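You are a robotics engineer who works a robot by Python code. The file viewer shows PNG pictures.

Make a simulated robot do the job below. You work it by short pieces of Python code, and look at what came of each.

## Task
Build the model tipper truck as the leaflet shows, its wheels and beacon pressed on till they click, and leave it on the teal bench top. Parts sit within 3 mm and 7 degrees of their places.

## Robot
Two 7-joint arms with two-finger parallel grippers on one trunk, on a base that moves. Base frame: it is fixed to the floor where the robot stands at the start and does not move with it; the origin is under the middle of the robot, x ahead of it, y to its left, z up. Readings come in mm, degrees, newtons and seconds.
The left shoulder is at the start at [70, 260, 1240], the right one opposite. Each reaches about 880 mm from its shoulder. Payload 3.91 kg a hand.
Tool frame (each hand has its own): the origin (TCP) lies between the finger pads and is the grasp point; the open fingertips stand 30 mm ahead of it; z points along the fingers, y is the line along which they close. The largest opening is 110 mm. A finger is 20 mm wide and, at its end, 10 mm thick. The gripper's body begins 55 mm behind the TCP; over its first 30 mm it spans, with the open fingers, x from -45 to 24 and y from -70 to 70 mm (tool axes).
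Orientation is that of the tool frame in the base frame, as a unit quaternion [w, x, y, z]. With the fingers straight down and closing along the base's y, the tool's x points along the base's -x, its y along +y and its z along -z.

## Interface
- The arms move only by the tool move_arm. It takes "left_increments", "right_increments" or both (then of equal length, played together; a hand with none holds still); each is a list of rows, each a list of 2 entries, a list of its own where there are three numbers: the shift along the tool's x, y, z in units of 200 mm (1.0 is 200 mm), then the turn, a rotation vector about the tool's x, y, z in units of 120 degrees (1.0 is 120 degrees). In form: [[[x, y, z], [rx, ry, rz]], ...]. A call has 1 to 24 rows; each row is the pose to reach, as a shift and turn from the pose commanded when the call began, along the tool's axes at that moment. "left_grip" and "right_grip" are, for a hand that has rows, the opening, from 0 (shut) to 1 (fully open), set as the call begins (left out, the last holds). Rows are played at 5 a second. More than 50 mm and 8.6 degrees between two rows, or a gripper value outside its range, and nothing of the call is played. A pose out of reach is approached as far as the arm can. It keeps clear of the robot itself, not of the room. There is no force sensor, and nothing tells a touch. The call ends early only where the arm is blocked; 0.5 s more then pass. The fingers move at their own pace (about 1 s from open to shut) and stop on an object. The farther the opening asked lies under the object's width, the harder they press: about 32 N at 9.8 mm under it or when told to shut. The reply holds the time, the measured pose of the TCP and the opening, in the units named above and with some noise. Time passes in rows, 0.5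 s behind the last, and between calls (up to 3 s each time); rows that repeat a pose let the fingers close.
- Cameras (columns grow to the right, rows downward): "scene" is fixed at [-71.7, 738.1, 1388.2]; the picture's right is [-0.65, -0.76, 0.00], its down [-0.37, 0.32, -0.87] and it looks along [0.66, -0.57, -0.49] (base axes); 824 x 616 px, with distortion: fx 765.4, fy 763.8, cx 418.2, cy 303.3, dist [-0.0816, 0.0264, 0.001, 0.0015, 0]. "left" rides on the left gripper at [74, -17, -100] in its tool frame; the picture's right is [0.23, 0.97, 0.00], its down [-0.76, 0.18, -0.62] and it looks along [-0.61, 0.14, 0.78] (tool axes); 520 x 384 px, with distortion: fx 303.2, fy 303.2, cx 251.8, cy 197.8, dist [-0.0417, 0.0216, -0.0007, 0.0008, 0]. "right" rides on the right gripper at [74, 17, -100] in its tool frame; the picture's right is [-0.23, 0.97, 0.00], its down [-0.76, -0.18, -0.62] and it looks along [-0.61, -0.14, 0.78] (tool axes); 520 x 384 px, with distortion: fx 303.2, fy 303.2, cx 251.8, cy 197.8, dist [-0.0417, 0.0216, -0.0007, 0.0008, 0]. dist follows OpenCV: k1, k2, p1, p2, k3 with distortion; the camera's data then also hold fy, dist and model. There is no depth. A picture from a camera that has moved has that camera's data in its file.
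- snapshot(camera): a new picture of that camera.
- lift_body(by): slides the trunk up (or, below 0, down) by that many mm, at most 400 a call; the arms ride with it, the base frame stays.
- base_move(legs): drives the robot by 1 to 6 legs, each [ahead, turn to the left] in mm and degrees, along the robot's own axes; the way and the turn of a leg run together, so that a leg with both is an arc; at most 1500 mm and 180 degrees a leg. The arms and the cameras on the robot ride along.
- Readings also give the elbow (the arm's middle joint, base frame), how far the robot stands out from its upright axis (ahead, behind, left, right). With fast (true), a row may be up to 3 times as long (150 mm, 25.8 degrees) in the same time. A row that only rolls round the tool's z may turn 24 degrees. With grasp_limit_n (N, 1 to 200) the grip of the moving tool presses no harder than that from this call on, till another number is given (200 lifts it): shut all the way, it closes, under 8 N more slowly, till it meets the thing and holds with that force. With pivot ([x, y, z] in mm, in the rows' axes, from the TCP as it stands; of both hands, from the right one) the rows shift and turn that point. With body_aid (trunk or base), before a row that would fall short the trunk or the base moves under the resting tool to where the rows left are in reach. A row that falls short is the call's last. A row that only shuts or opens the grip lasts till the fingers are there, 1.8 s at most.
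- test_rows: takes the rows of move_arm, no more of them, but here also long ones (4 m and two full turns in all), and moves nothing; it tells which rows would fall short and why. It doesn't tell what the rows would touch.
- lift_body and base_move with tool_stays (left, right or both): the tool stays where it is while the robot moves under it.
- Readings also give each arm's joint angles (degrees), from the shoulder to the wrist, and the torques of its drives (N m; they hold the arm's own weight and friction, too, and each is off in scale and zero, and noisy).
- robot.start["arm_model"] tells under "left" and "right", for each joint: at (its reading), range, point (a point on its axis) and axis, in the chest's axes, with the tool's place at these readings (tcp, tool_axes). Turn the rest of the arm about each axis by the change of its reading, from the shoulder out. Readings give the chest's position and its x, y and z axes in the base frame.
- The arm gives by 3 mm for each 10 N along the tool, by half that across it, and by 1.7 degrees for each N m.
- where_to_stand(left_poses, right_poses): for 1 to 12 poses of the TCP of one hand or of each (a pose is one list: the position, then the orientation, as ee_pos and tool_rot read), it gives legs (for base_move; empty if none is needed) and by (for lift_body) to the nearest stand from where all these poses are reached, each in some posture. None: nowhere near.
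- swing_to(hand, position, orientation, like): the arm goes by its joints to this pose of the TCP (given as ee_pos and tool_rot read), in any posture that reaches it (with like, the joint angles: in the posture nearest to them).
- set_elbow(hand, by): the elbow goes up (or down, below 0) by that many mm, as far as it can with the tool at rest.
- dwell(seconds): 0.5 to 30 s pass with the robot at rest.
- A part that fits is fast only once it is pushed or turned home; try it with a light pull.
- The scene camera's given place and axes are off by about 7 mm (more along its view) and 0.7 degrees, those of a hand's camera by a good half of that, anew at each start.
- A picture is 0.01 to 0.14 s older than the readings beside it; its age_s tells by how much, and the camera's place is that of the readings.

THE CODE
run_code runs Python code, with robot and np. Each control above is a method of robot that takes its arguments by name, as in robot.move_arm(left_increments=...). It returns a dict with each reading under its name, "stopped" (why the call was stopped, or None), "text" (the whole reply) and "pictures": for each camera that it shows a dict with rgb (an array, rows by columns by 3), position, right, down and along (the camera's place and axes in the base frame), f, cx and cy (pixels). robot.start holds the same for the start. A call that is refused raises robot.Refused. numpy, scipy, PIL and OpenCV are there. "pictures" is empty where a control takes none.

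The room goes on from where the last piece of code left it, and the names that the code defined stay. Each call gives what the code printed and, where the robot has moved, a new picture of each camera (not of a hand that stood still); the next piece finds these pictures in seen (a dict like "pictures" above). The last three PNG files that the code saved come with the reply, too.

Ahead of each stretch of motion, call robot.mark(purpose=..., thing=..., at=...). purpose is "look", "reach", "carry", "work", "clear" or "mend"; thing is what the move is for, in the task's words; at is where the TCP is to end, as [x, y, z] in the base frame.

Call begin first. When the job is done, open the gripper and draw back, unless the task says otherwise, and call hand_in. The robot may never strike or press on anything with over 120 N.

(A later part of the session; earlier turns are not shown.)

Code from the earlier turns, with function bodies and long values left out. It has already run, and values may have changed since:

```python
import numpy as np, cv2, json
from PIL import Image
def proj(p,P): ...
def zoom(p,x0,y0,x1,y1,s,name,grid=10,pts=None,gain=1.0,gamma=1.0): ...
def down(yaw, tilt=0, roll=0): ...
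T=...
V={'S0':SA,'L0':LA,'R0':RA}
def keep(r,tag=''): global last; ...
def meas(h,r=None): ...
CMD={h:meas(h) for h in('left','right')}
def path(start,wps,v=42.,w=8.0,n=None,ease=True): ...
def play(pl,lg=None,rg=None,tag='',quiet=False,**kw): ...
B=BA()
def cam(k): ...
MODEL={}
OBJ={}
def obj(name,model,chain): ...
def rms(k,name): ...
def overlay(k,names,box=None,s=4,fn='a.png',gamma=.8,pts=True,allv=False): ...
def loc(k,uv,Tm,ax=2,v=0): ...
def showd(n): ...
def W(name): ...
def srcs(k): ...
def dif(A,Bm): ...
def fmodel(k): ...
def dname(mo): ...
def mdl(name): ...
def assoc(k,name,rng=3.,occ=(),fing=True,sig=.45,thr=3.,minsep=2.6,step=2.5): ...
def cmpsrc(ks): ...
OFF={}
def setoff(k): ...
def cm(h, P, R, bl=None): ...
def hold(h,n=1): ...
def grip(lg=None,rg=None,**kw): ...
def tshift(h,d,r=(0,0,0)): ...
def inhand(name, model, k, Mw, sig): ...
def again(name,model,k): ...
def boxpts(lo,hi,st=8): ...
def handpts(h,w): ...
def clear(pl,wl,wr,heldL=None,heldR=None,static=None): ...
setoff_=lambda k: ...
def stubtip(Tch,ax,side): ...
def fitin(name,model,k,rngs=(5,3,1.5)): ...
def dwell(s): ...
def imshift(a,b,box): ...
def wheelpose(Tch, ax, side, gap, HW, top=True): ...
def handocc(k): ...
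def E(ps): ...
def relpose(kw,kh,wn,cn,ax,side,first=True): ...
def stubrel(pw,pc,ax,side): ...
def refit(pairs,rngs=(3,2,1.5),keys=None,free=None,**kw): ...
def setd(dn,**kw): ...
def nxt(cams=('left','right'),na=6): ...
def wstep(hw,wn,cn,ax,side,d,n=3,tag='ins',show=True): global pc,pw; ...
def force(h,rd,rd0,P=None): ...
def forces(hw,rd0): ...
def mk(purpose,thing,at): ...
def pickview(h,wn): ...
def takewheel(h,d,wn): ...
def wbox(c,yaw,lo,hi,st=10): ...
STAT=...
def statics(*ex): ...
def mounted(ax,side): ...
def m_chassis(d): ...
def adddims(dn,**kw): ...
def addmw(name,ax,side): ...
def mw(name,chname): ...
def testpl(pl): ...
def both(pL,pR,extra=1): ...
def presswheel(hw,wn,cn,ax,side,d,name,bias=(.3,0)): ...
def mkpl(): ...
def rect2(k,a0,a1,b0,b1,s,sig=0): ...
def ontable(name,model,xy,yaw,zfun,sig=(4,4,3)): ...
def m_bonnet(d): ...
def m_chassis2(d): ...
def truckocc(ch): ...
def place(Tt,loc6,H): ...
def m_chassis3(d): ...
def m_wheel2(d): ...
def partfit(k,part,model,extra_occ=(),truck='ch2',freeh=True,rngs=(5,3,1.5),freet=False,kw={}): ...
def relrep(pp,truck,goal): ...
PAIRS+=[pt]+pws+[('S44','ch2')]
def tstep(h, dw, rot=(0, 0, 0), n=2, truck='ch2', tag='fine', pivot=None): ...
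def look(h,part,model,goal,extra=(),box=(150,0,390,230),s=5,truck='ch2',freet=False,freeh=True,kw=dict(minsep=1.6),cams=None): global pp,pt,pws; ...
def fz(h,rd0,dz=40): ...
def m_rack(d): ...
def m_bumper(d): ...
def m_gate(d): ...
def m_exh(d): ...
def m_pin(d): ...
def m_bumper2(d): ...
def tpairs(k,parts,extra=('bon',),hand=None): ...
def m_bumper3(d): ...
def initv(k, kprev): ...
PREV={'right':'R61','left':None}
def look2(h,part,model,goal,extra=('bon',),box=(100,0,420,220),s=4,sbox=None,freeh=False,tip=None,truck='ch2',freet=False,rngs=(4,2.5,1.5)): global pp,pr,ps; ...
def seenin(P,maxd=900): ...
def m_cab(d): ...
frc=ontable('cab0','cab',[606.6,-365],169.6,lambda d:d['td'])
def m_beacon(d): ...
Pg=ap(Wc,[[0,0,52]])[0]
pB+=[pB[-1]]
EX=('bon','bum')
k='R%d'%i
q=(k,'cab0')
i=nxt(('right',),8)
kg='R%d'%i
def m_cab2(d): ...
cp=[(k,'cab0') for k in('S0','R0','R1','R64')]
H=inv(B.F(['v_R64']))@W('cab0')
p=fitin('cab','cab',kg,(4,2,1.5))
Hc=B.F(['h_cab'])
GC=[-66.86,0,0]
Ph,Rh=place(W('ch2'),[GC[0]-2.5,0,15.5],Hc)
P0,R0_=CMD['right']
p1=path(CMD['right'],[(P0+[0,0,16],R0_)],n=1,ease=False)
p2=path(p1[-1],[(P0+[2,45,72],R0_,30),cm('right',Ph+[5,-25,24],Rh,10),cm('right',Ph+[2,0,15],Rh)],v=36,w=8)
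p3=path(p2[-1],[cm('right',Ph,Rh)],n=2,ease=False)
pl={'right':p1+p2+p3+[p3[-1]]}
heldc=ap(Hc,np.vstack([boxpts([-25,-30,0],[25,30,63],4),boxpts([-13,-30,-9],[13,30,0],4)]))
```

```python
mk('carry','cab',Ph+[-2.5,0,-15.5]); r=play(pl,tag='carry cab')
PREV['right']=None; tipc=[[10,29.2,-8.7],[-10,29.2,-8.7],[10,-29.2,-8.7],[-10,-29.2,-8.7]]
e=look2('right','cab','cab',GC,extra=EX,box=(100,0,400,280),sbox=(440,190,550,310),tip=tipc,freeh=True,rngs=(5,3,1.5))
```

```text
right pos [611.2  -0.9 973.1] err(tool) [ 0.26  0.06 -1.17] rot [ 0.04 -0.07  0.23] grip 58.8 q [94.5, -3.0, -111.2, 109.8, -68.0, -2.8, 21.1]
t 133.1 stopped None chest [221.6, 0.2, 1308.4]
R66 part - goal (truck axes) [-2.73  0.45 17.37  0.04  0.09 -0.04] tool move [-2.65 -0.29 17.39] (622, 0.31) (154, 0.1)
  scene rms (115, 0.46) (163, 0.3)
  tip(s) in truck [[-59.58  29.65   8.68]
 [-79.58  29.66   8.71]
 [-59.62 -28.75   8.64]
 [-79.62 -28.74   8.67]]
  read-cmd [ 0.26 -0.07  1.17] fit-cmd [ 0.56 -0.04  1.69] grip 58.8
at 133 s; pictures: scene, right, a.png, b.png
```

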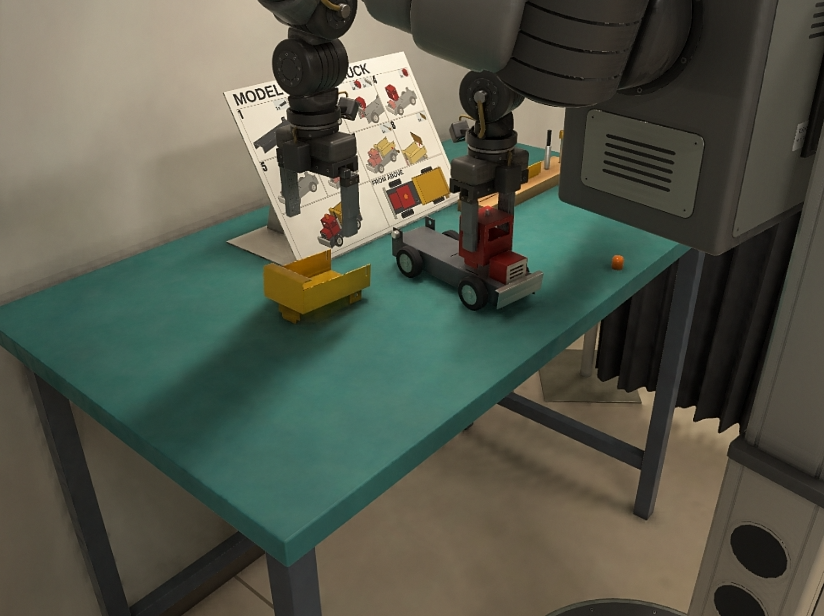

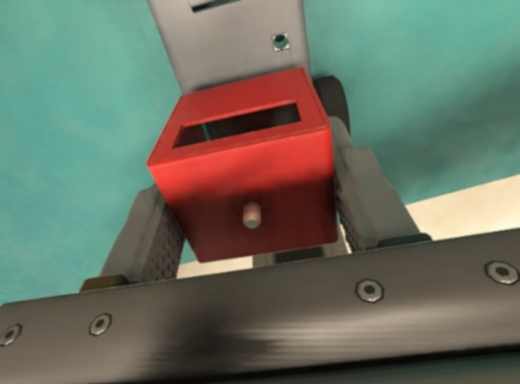

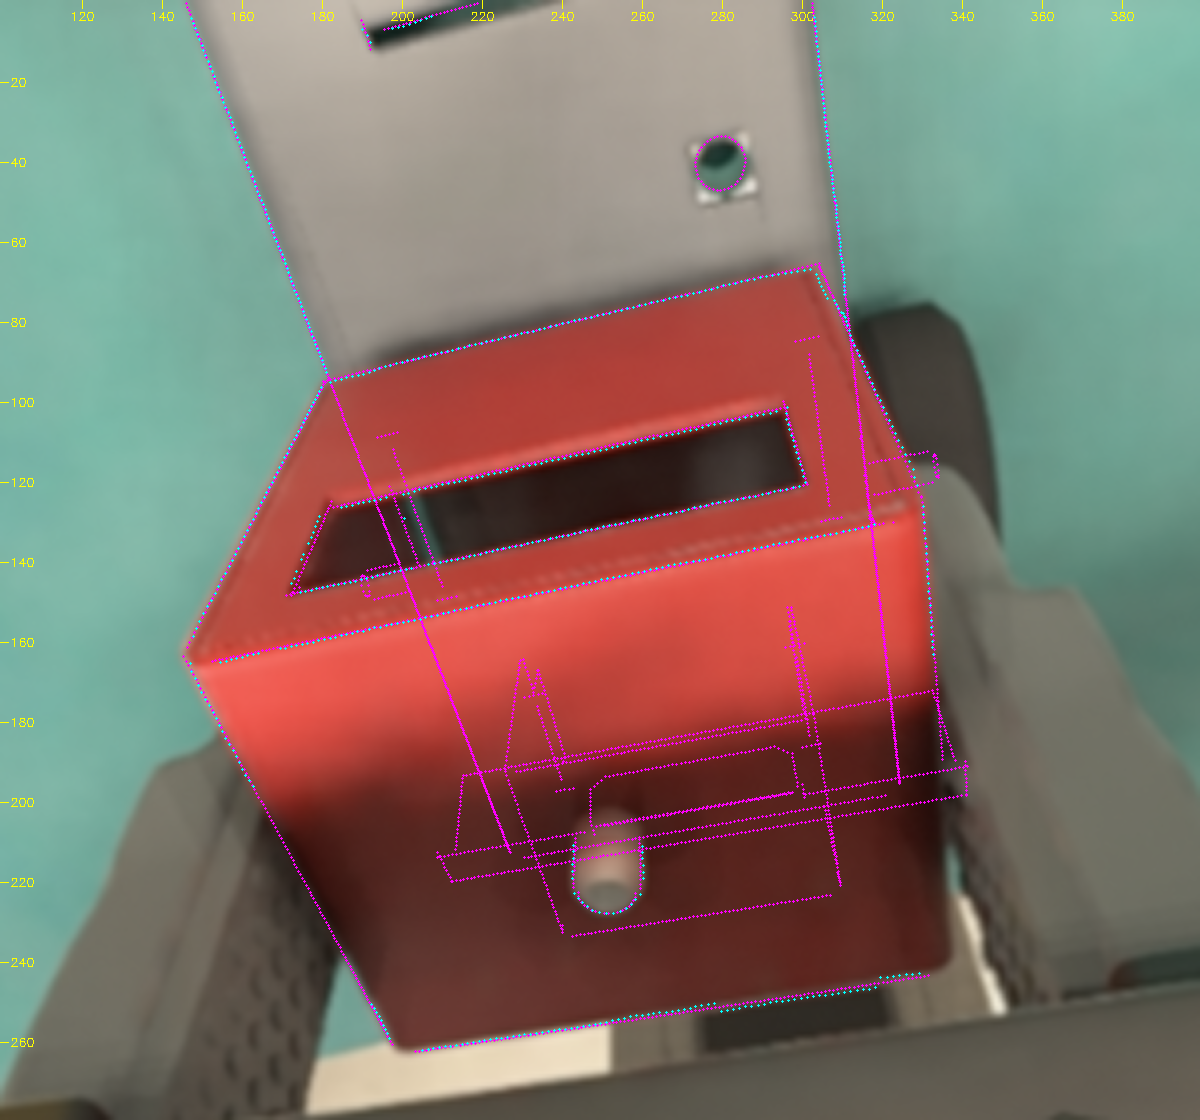

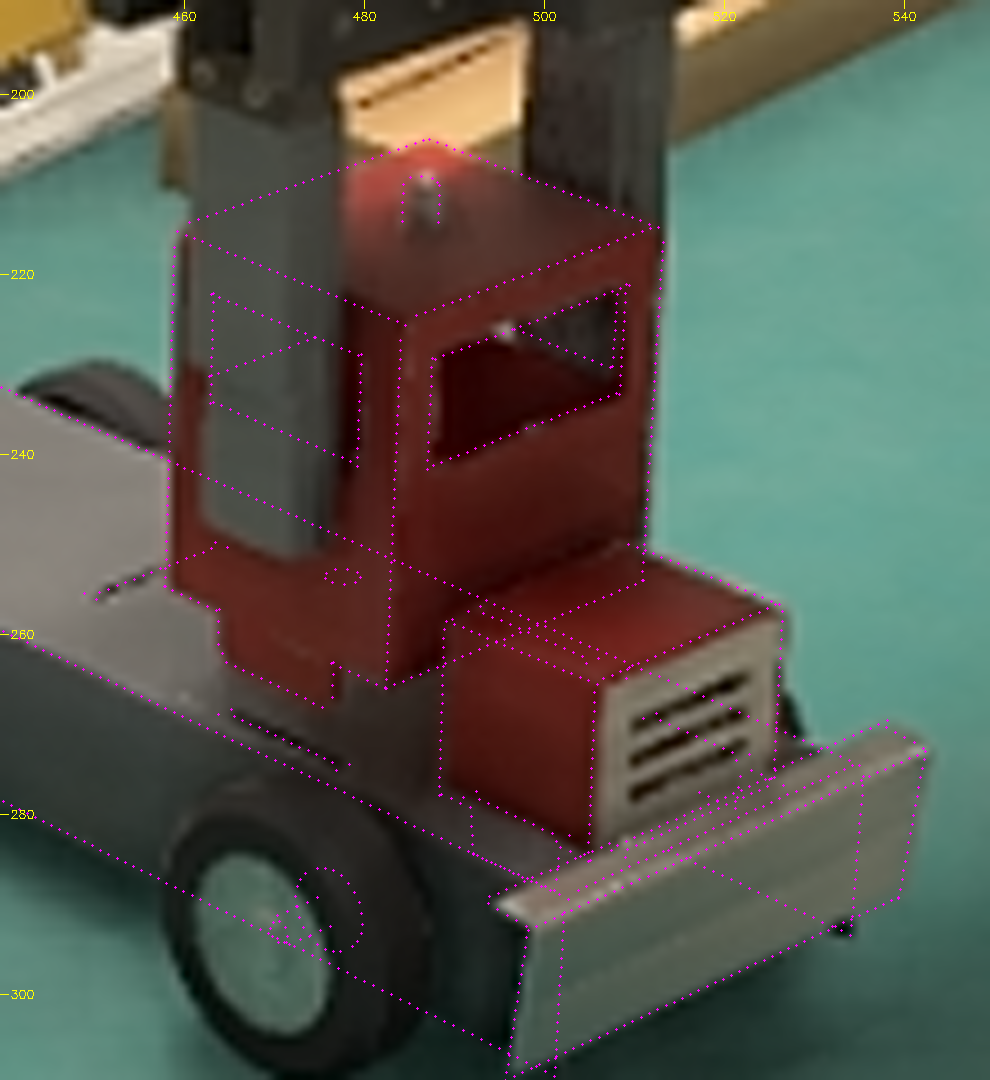

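```python
r=tstep('right',[2.3,-.35,-6.5],n=2)
e=look2('right','cab','cab',GC,extra=EX,box=(130,0,370,160),s=5,sbox=(450,230,510,290),tip=tipc)
```

```text
R67 part - goal (truck axes) [-0.19 -0.91 10.46  0.05  0.05  0.07] tool move [-0.14  1.   10.45] (629, 0.39) (166, 0.1)
  scene rms (102, 0.4) (155, 0.31)
  tip(s) in truck [[-57.1   28.31   1.78]
 [-77.1   28.28   1.79]
 [-57.03 -30.09   1.72]
 [-77.03 -30.12   1.74]]
  read-cmd [-0.75  0.    0.88] fit-cmd [0.36 0.98 1.27] grip 58.8
at 134 s; pictures: scene, right, a.png, b.png
```

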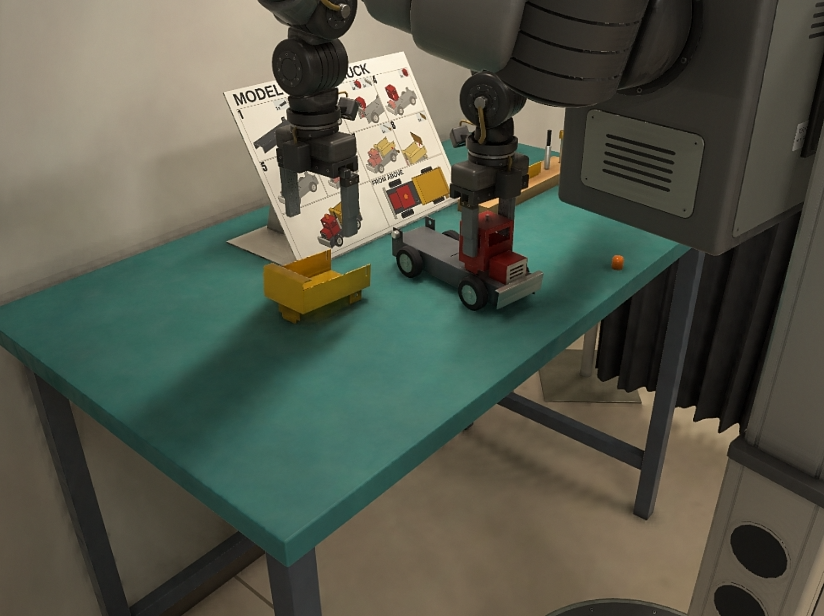

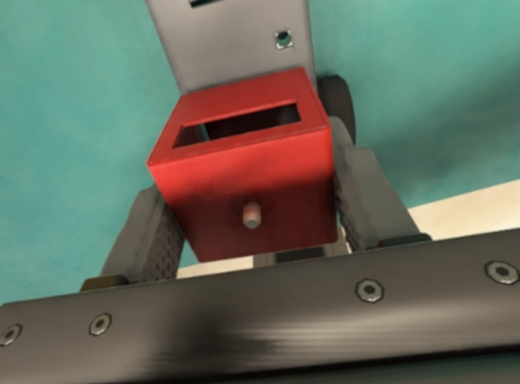

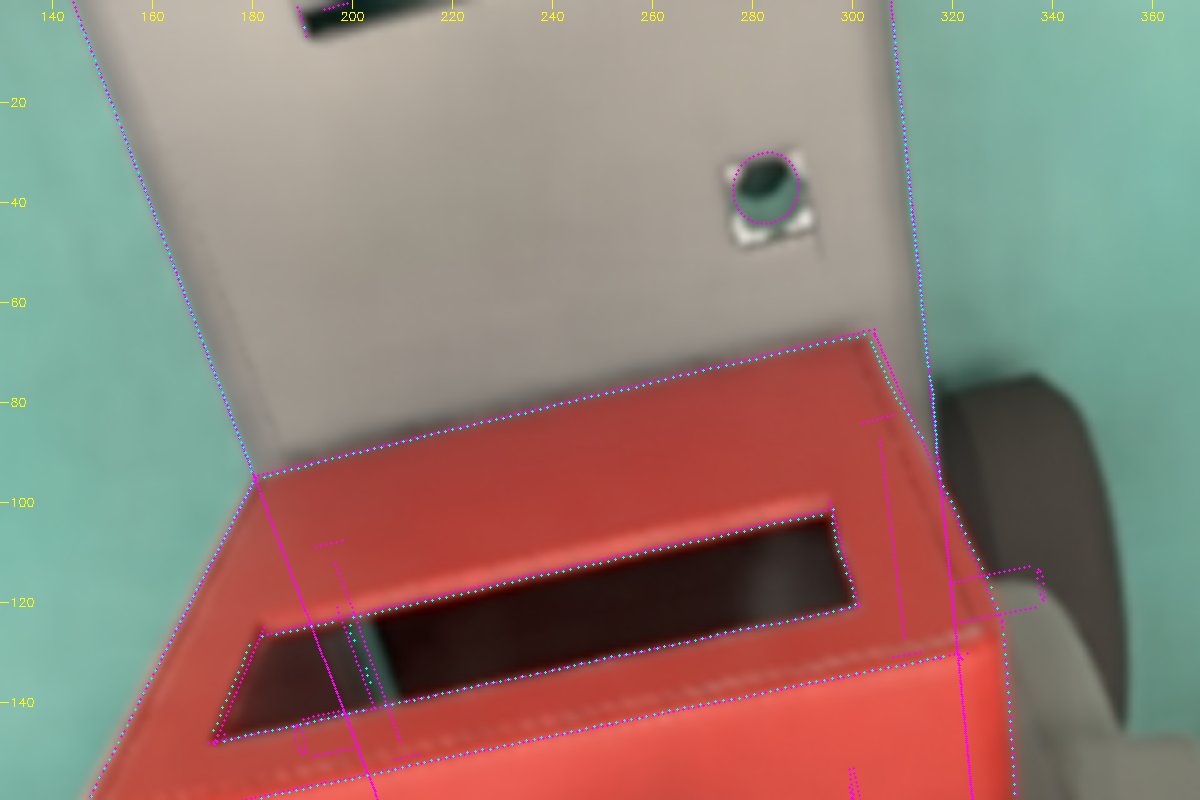

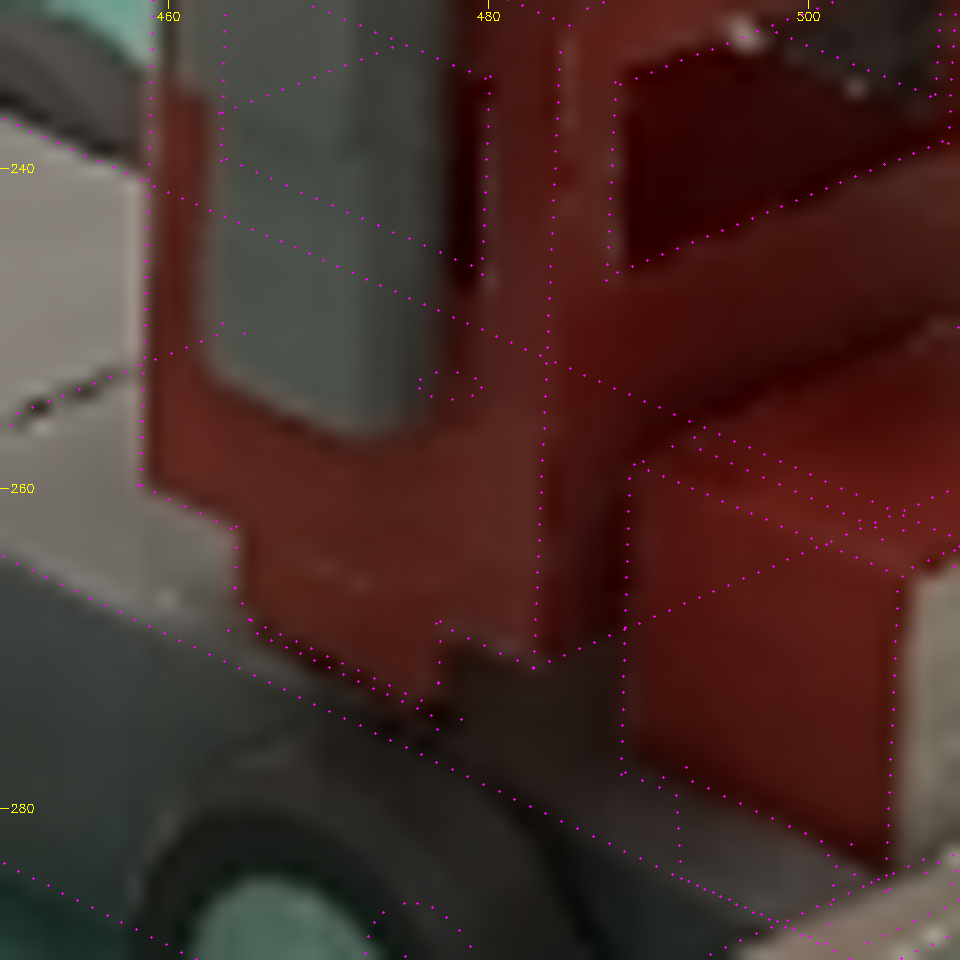

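```python
rd0=dict(last)
r=play({'right':[ (CMD['right'][0]+W('ch2')[:3,:3]@np.array(d),CMD['right'][1]) for d in([0,.5,-.8],[0,.5,-3.0])]},quiet=True,tag='fine'); fz('right',rd0)
e=look2('right','cab','cab',GC,extra=EX,box=None,tip=tipc)
```

```text
F(truck axes) [0.34 0.34 0.72]
R68 part - goal (truck axes) [-0.18  0.82  7.33  0.02  0.09  0.02] tool move [-0.15 -0.76  7.33] (621, 0.4) (165, 0.13)
  scene rms (101, 0.47) (156, 0.31)
  tip(s) in truck [[-57.07  30.03  -1.38]
 [-77.07  30.02  -1.35]
 [-57.05 -28.37  -1.4 ]
 [-77.05 -28.38  -1.37]]
  read-cmd [-1.57 -0.7   0.08] fit-cmd [ 0.32 -0.28  1.14] grip 58.8
at 135 s; pictures: scene, right
```

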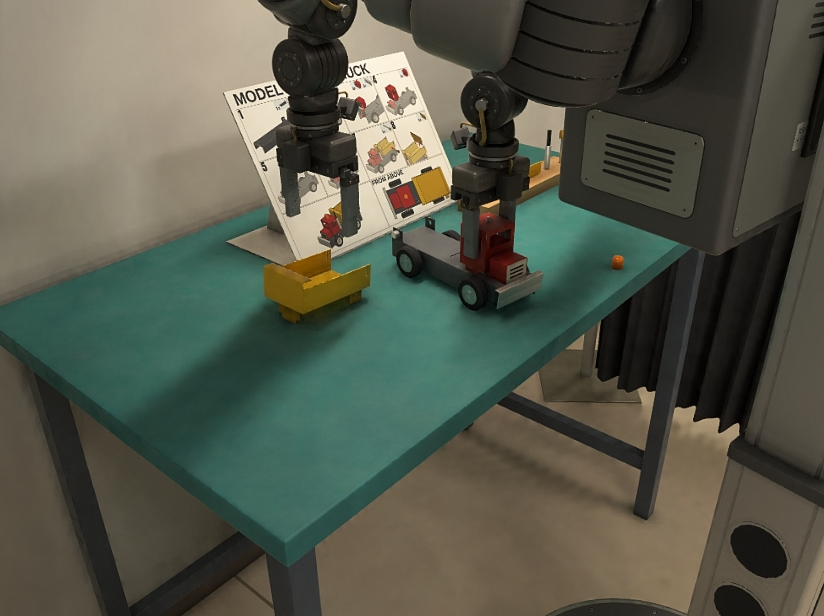

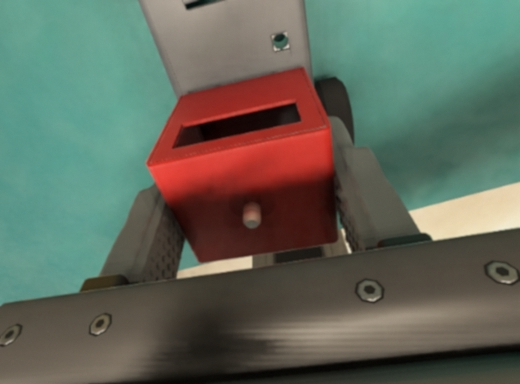

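```python
r=tstep('right',[0,-.2,-2.5],n=1); fz('right',rd0)
Fz=(W('ch2')[:3,:3].T@force('right',last,rd0,meas('right')[0]+CMD['right'][1][:,2]*40))[2]
e=look2('right','cab','cab',GC,extra=EX,box=None)
if Fz>-2.5 and e[2]<5.6:
    r=tstep('right',[0,0,-(e[2]+.1)],n=2); fz('right',rd0)
    e=look2('right','cab','cab',GC,extra=EX,box=(130,0,370,160),s=5,sbox=(440,200,540,300))
```

```text
F(truck axes) [ 0.14 -0.29  0.49]
R69 part - goal (truck axes) [0.34 0.14 4.95 0.09 0.02 0.05] tool move [ 0.37 -0.1   4.95] (626, 0.45) (173, 0.09)
  scene rms (98, 0.51) (155, 0.31)
  read-cmd [-2.07 -0.09 -0.62] fit-cmd [-0.15  0.25  1.26] grip 58.8
  F(truck axes) [ 0.78 -1.03 -3.05]
R70 part - goal (truck axes) [-0.36  0.15  0.43  0.29  0.24  0.04] tool move [-0.36 -0.15  0.43] (625, 0.57) (187, 0.1)
  scene rms (95, 0.44) (154, 0.32)
  read-cmd [-0.99 -0.29  1.32] fit-cmd [0.35 0.43 1.78] grip 58.8
at 136 s; pictures: scene, right, a.png, b.png
```

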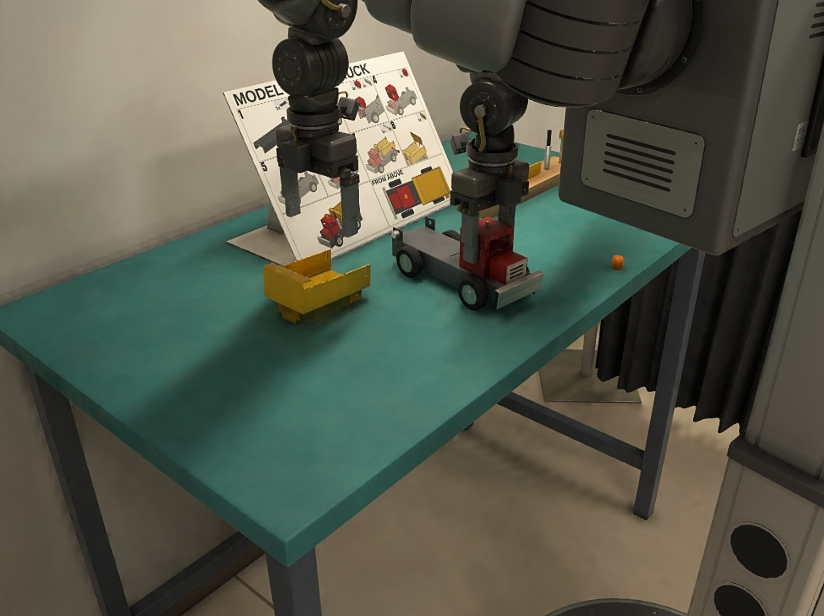

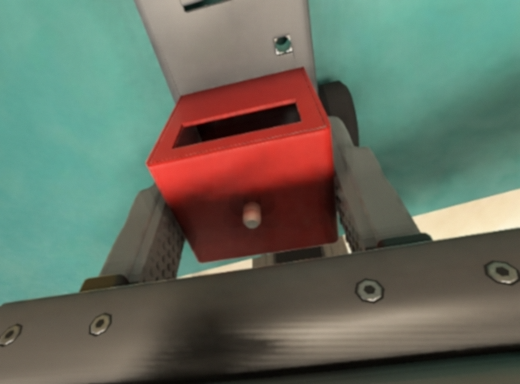

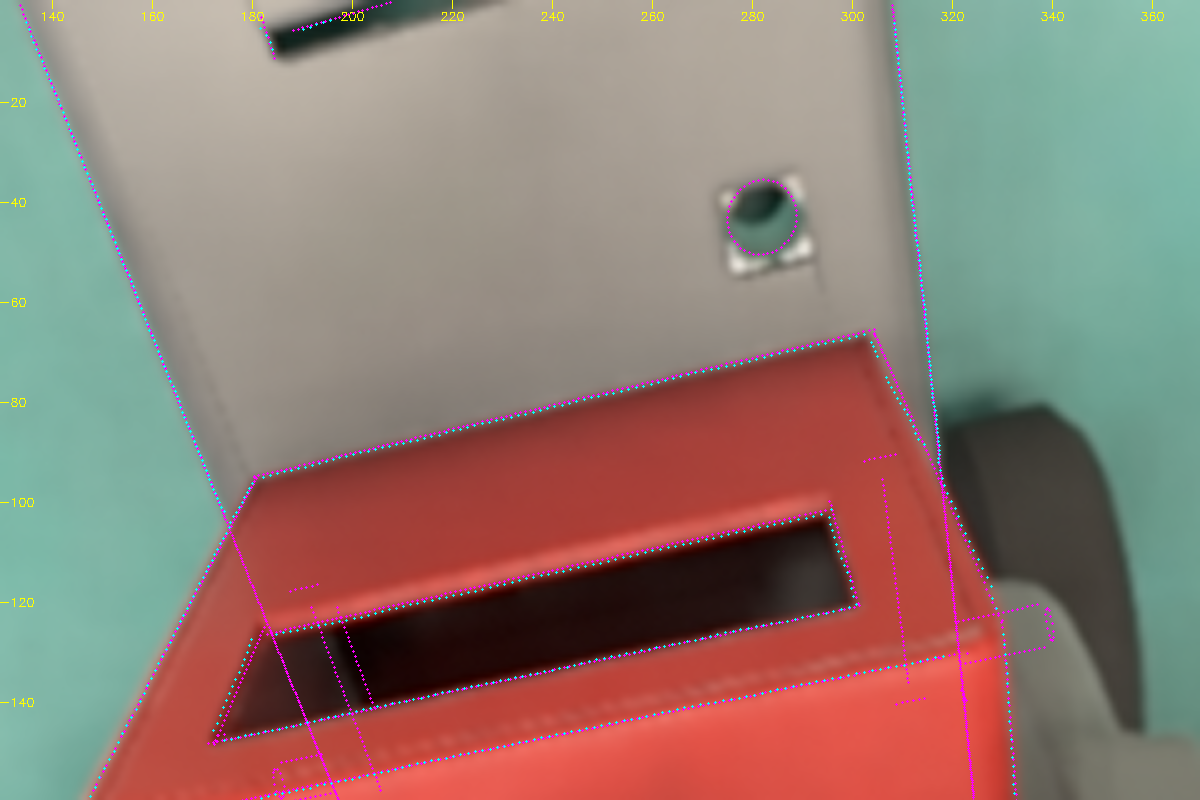

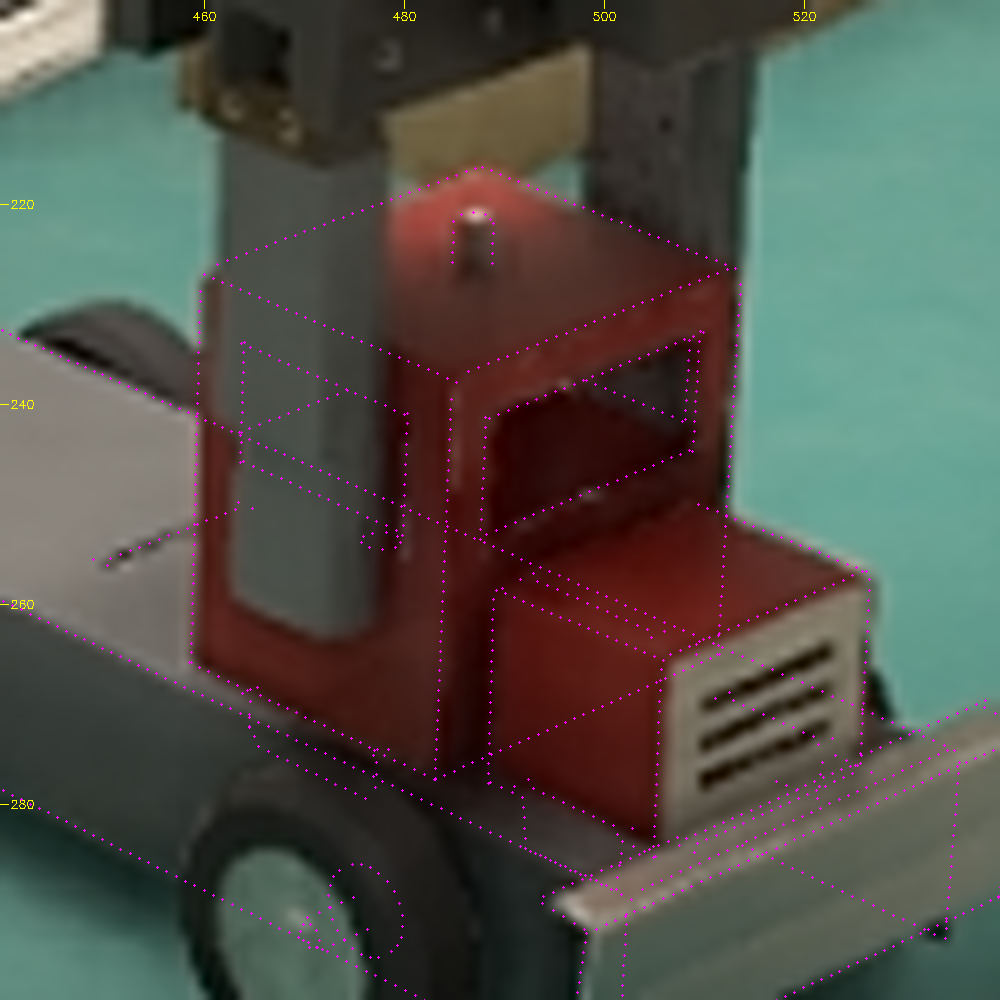

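```python
t=[]
for k in('R66','R68','R70'):
    u,v=proj(cam(k),ap(W('ch2'),[[-103.5,21.7,0]]))[0]; t.append(zoom(V[k],u-15,v-15,u+15,v+15,15,None,5,gamma=.8)[:440,:440])
Image.fromarray(np.hstack(t)).save('a.png')
print([p for p in PAIRS if p[1].startswith('ch')])
print([n for n in OBJ if OBJ[n][0]=='chassis'])
```

```text
[('S0', 'ch0'), ('L0', 'ch0'), ('L1', 'ch0'), ('R0', 'ch0'), ('R1', 'ch0'), ('R4', 'ch0'), ('R5', 'ch0'), ('R6', 'ch0'), ('L8', 'chR@R8'), ('S8', 'chR@R8'), ('R8', 'chR@R8'), ('R7', 'chR@R7'), ('L13', 'chR@R13'), ('L22', 'chR@R22'), ('L26', 'chR@R26'), ('L19', 'chR@R19'), ('L30', 'chL@L30'), ('R31', 'chL@L31'), ('R35', 'chL@L35'), ('R38', 'chL@L38'), ('R42', 'chL@L42'), ('L46', 'ch2'), ('S44', 'ch2')]
['ch0', 'chR@R7', 'chR@R8', 'chR@R13', 'chR@R14', 'chR@R15', 'chR@R16', 'chR@R17', 'chR@R18', 'chR@R19', 'chR@R22', 'chR@R23', 'chR@R24', 'chR@R25', 'chR@R26', 'chR@R27', 'ch1', 'chL@L30', 'chL@L31', 'chL@L32', 'chL@L33', 'chL@L34', 'chL@L35', 'chL@L38', 'chL@L39', 'chL@L40', 'chL@L41', 'chL@L42', 'chL@L43', 'ch2']
at 136 s; pictures: a.png
```

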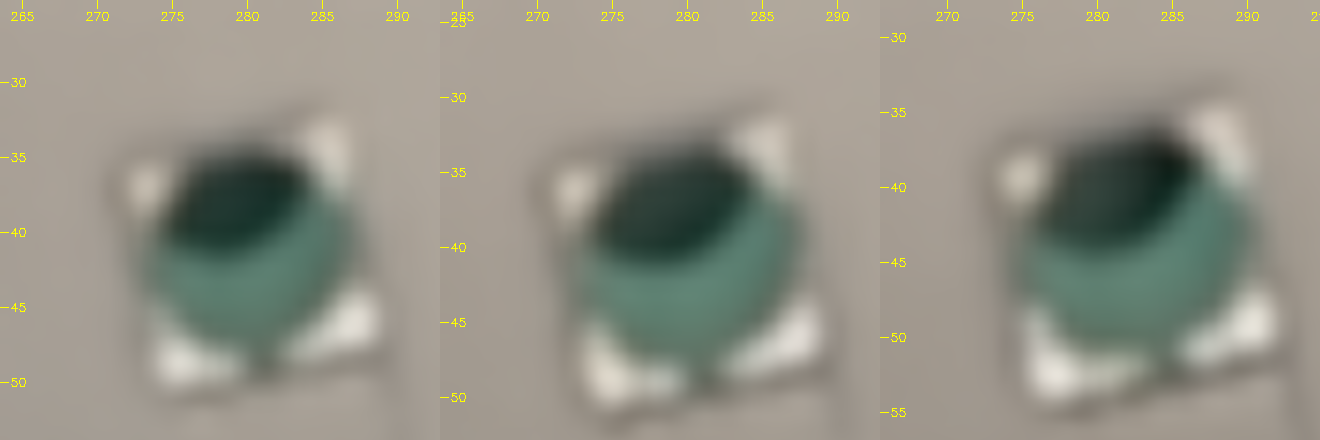

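```python
Tt=W('ch2')
for k,cs in(('R70',[(273,37.5),(289.5,33),(292.8,50.3),(275.6,54.3)]),('R68',[(270.2,34.7),(286,30.5),(289.6,47.7),(273,51.7)]),('R66',[(271,35.2),(286.5,31.5),(289.6,47.5),(273.6,51.2)])):
    X=np.array([loc(k,c,Tt) for c in cs]); print(k,X[:,:2].round(2).tolist(),X.mean(0))
a=zoom(V['R70'],175,0,245,20,18,None,5,gamma=.8); b=zoom(V['R68'],175,0,245,20,18,None,5,gamma=.8); c=zoom(V['R66'],175,0,245,20,18,None,5,gamma=.8)
Image.fromarray(np.vstack([a,b,c])).save('a.png')
t=[]
for k,n in(('L31','chL@L31'),('R31','chL@L31'),('L13','chR@R13'),('L22','chR@R22'),('L46','ch2'),('L44','ch2'),('R6','ch0'),('R4','ch0')):
    p=cam(k); P=ap(W(n),[[-115,10,0]]); u,v=proj(p,P)[0]; print(k,u,v,loc(k,(u,v),W(n)),ap(inv(W(n)),[p['position']])[0].round())
```

```text
R70 [[-106.55, 18.33], [-106.68, 25.53], [-99.52, 25.88], [-99.59, 18.19]] [-103.08   21.98    0.  ]
R68 [[-106.42, 18.07], [-106.51, 25.24], [-99.09, 25.7], [-99.11, 17.96]] [-102.78   21.74    0.  ]
R66 [[-106.71, 18.09], [-106.61, 25.58], [-99.27, 25.92], [-99.37, 17.97]] [-102.99   21.89    0.  ]
L31 277.35284748109814 191.90538912305087 [-115.   10.    0.] [-191.  -20.  105.]
R31 125.6104953227709 102.9546398409836 [-115.   10.    0.] [-203.  185.   50.]
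L13 156.23773934511894 45.06346570028717 [-115.   10.    0.] [ -68. -192.   53.]
L22 365.53099944463395 91.48146443065829 [-115.   10.    0.] [-205. -191.   50.]
L46 341.6886951975431 -81.71827844443908 [-115.   10.    0.] [-96. -21. 149.]
L44 -322.9135186323992 297.4240630757492 [-115.   10.    0.] [-101. -426.  135.]
R6 273.8804645574868 185.8691350776583 [-115.   10.    0.] [-187.   18.   97.]
R4 352.6222193982853 67.68080360826681 [-115.   10.    0.] [-222.   12.  203.]
at 136 s; pictures: a.png
```

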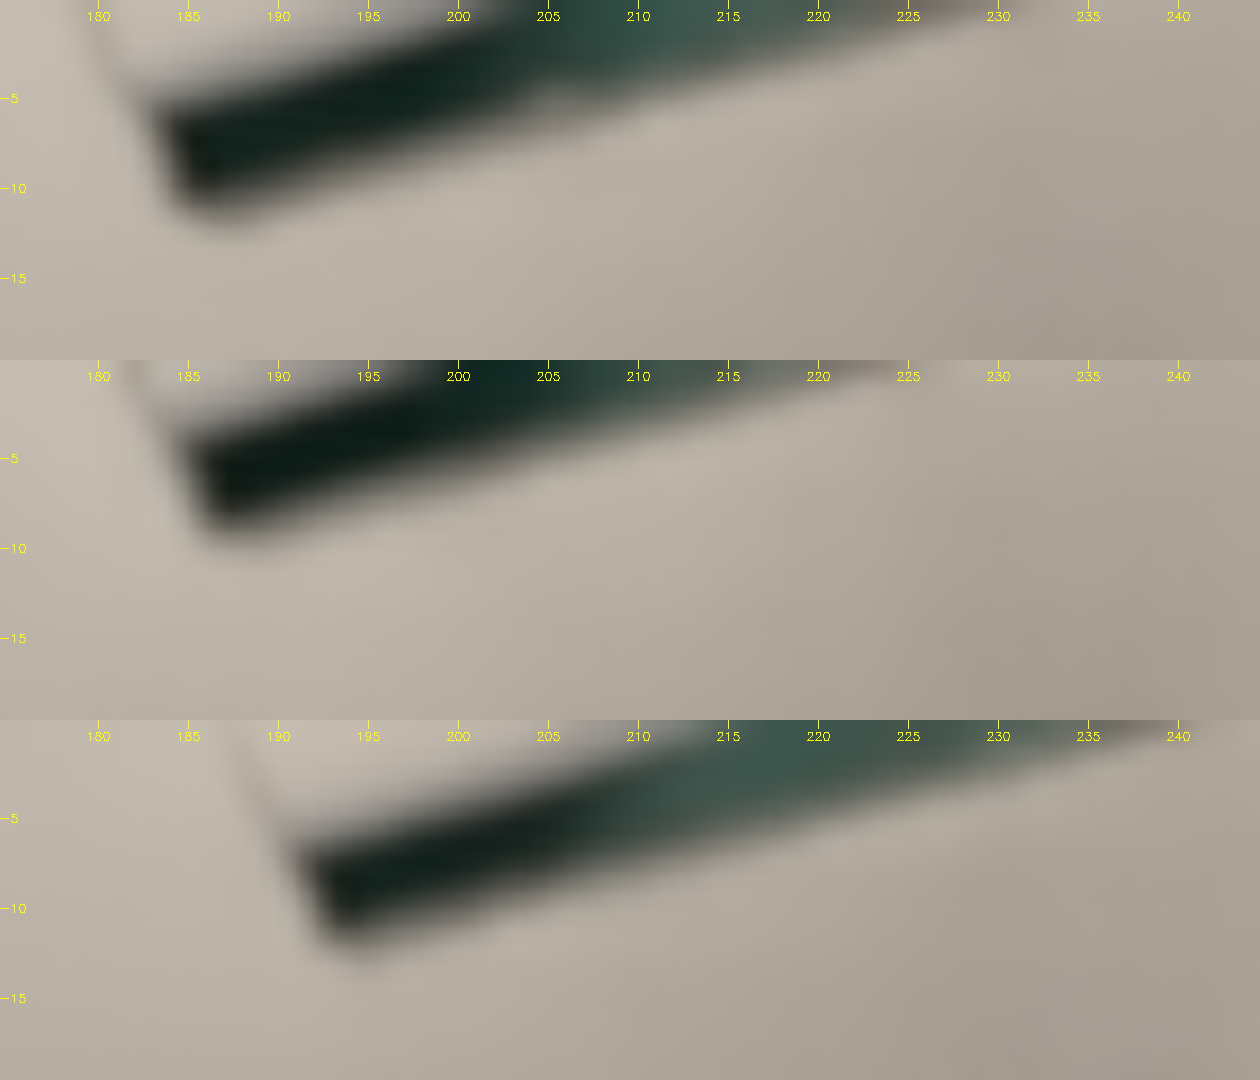

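```python
for k,cs in(('R70',[(190,4.3),(190,10.7),(183.6,8.5)]),('R68',[(190,2.6),(190,8.5),(185.3,6.5)]),('R66',[(200,4.6),(200,10.3),(191.8,9)])):
    print(k,np.array([loc(k,c,Tt) for c in cs])[:,:2].round(2).tolist())
for k,n in(('L31','chL@L31'),('R6','ch0')):
    u,v=proj(cam(k),ap(W(n),[[-115,5,0]]))[0]; overlay(k,[n],(u-60,v-45,u+60,v+45),9,'a.png' if k=='L31' else 'b.png',pts=False)
```

```text
R70 [[-126.43, -12.27], [-124.29, -13.05], [-125.65, -15.34]]
R68 [[-126.41, -12.74], [-124.36, -13.5], [-125.53, -15.2]]
R66 [[-126.56, -10.91], [-124.42, -11.65], [-125.8, -15.15]]
at 136 s; pictures: a.png, b.png
```

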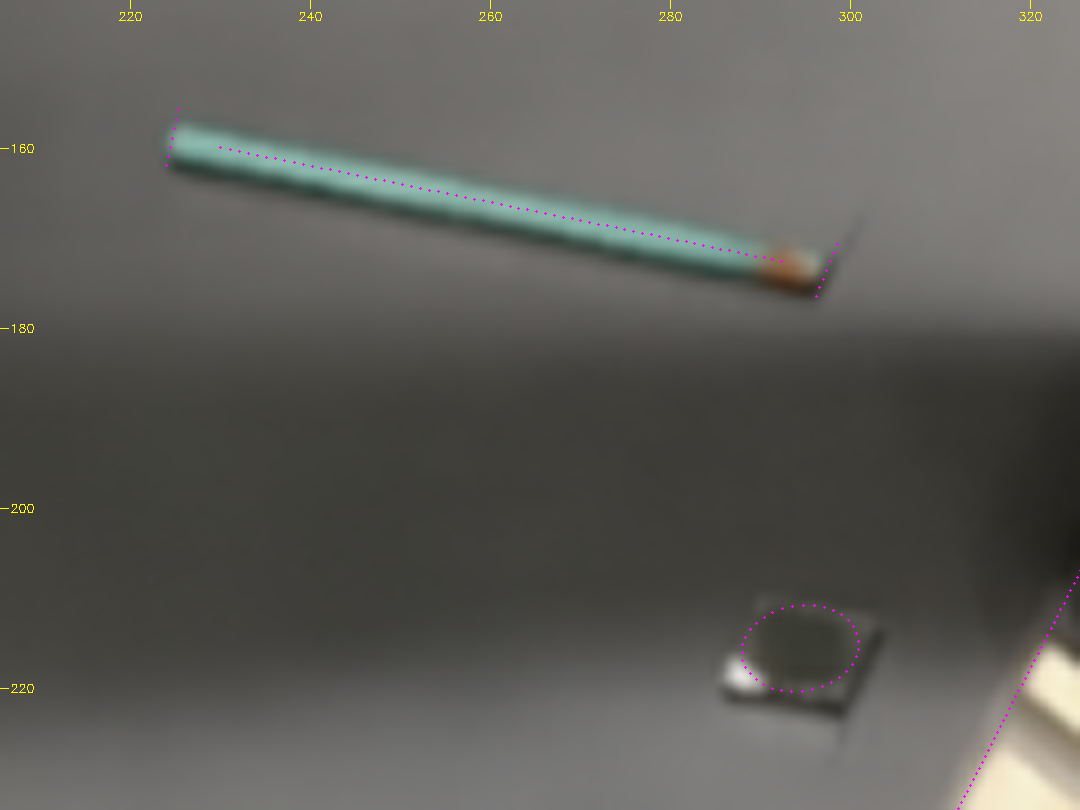

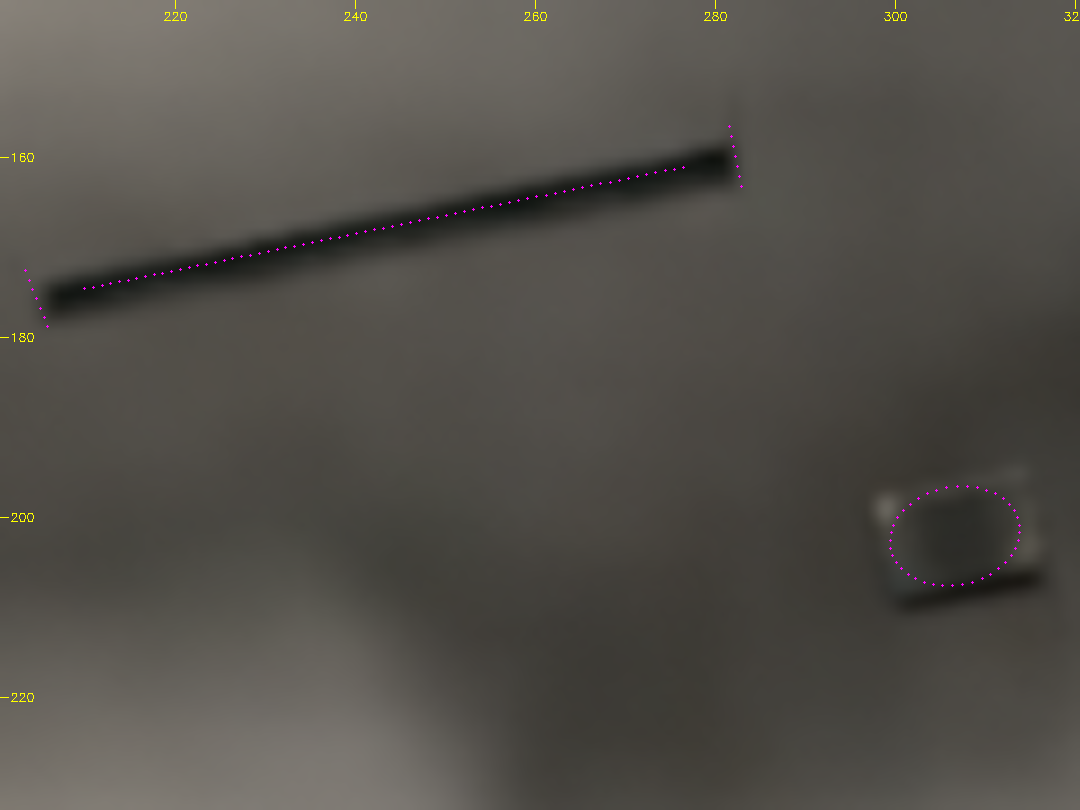

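```python
def m_chassis4(d):
    m=m_chassis3(d); tx=d['tx']
    m.L=[l for l in m.L if not(l[2]=='r' and abs(l[0][0]+tx)<.01 and abs(l[1][0]+tx)<.01)]
    th=d['th']-1.5
    m.line((-tx-1.15,th,0),(-tx-1.15,-th,0),w=.8); m.line((-tx+1.15,th,-.5),(-tx+1.15,-th,-.5),w=.6)
    m.C=[c for c in m.C if not(c[1]==2)]; m.circ((-d['ex'],d['ey'],-.9),2,3.35,'e',w=.6)
    return m
MODEL['chassis']=m_chassis4; setd('d_chassis',tx=125.7,ex=103.1,ey=21.9)
B.frame('o_cab',T(GC,np.eye(3)),[.5,.4,.3,.3,.3,.4]); obj('cab','cab',['ch2','o_cab']); EX=('bon','bum','cab')
STAT.pop('cab'); STAT['cab']=ap(W('cab'),np.vstack([boxpts([-25,-30,0],[25,30,63],4),boxpts([-3,-3,63],[3,3,71],3)]))
STAT.pop('rackparts'); STAT['gate']=ap(W('ga0'),boxpts([-1,-47,-3],[1,47,23],3)); STAT['pin']=ap(W('pi0'),boxpts([-6.6,-6.6,-53],[6.6,6.6,15],3)); STAT['exh']=ap(W('ex0'),np.vstack([boxpts([-6,-6,0],[6,6,51],3),boxpts([-3.4,-3.4,51],[3.4,3.4,81],3)]))
P0,R0_=CMD['right']
pA=hold('right',2)+path(CMD['right'],[(P0+[0,0,58],R0_)],n=3,ease=False)
We=W('ex0'); Rg=down(181); OFF['right']=np.array([0.3,0,0.5,0,0,0]); Pg=ap(We,[[0,0,65]])[0]+Rg[:,0]*3.5
pB=path(pA[-1],[cm('right',Pg+[-10,14,66],Rg,8),cm('right',Pg+[0,0,52],Rg)],v=42,w=8); pB+=path(pB[-1],[cm('right',Pg,Rg)],v=22); pB+=[pB[-1]]
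print(np.array([p[0] for p in pA+pB]).round(0).T); testpl({'right':pA+pB[:19]}); clear({'right':pA},104,76,static=statics()); clear({'right':pB},104,36,static=statics())
```

```text
[[ 609.  609.  609.  609.  609.  620.  641.  663.  684.  705.  726.  747.  768.  790.  811.  832.  853.  874.  883.  883.  883.  883.  883.  883.]
 [  -1.   -1.   -1.   -1.   -1.  -20.  -56.  -91. -127. -162. -198. -233. -269. -304. -339. -375. -410. -445. -457. -457. -457. -457. -457. -457.]
 [ 955.  955.  974.  994. 1013. 1013. 1013. 1013. 1013. 1014. 1014. 1014. 1014. 1014. 1014. 1015. 1015. 1012. 1001.  991.  974.  957.  949.  949.]]
24 rows: every row is in reach
LR gap / height L / height R / static L,R
[[ 95  95  94  94  94]
 [122 122 122 122 122]
 [ 64  64  84 103 122]
 [ 44  44  44  44  44]
 [  8   8   8   8  16]]
LR gap / height L / height R / static L,R
[[103 113 130 154 184 218 253 289 325 360 397 435 472 485 486 487 489 490 490]
 [122 122 122 122 122 122 122 122 122 122 122 122 122 122 122 122 122 122 122]
 [122 123 123 123 123 123 124 124 124 124 124 124 122 111 101  84  66  59  59]
 [ 44  44  44  44  44  44  44  44  44  44  44  44  44  44  44  44  44  44  44]
 [  7  15  39  78 110 119 108 102  92  82  64  27  17  15  14  14  11   9   9]]
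at 136 s; pictures: scene
```

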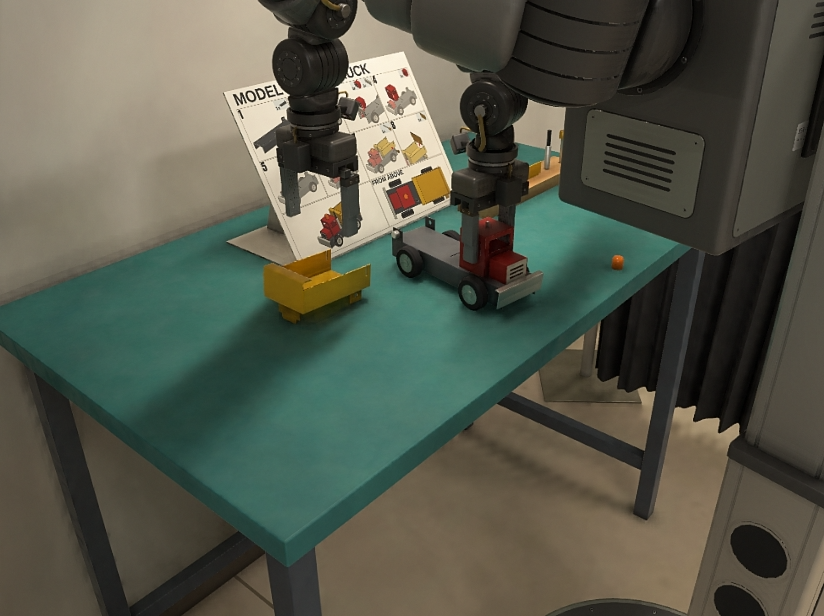

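```python
pA=hold('right',2)+path(CMD['right'],[(P0+[0,0,66],R0_)],n=3,ease=False)
mk('clear','cab',pA[-1][0]); r=play({'right':pA},rg=76,tag='clear cab',quiet=True)
i=nxt(('right','scene'),6); k='R%d'%i; ks_='S%d'%i
pr=tpairs(k,[],EX); ps=tpairs(ks_,[],EX,hand=k); tr=[p for p in pr if p[1]!='cab']
refit(tr,(5,3,1.5),keys=E(tr),free=['v_'+k],minsep=1.6); refit(pr+ps,(2.5,1.5),keys=E(pr+ps),free=['v_'+k,'o_cab'],minsep=1.6,step=1.5)
print(k,to6(B.F(['o_cab'])),rms(k,'cab'),rms(ks_,'cab'),rms(k,'ch2'),rms(ks_,'ch2'),B.x['v_'+k])
overlay(k,['ch2','cab'],(140,0,360,200),5,'a.png'); overlay(ks_,['ch2','cab','bon','bum'],(440,200,550,320),9,'b.png',pts=False)
```

```text
R71 [-66.92  -0.35   0.05   0.02   0.03  -0.24] (388, 0.5) (185, 0.42) (117, 0.16) (153, 0.25) [-1.31 -1.13 -0.01  0.03  0.1   0.03]
at 138 s; pictures: scene, right, a.png, b.png
```

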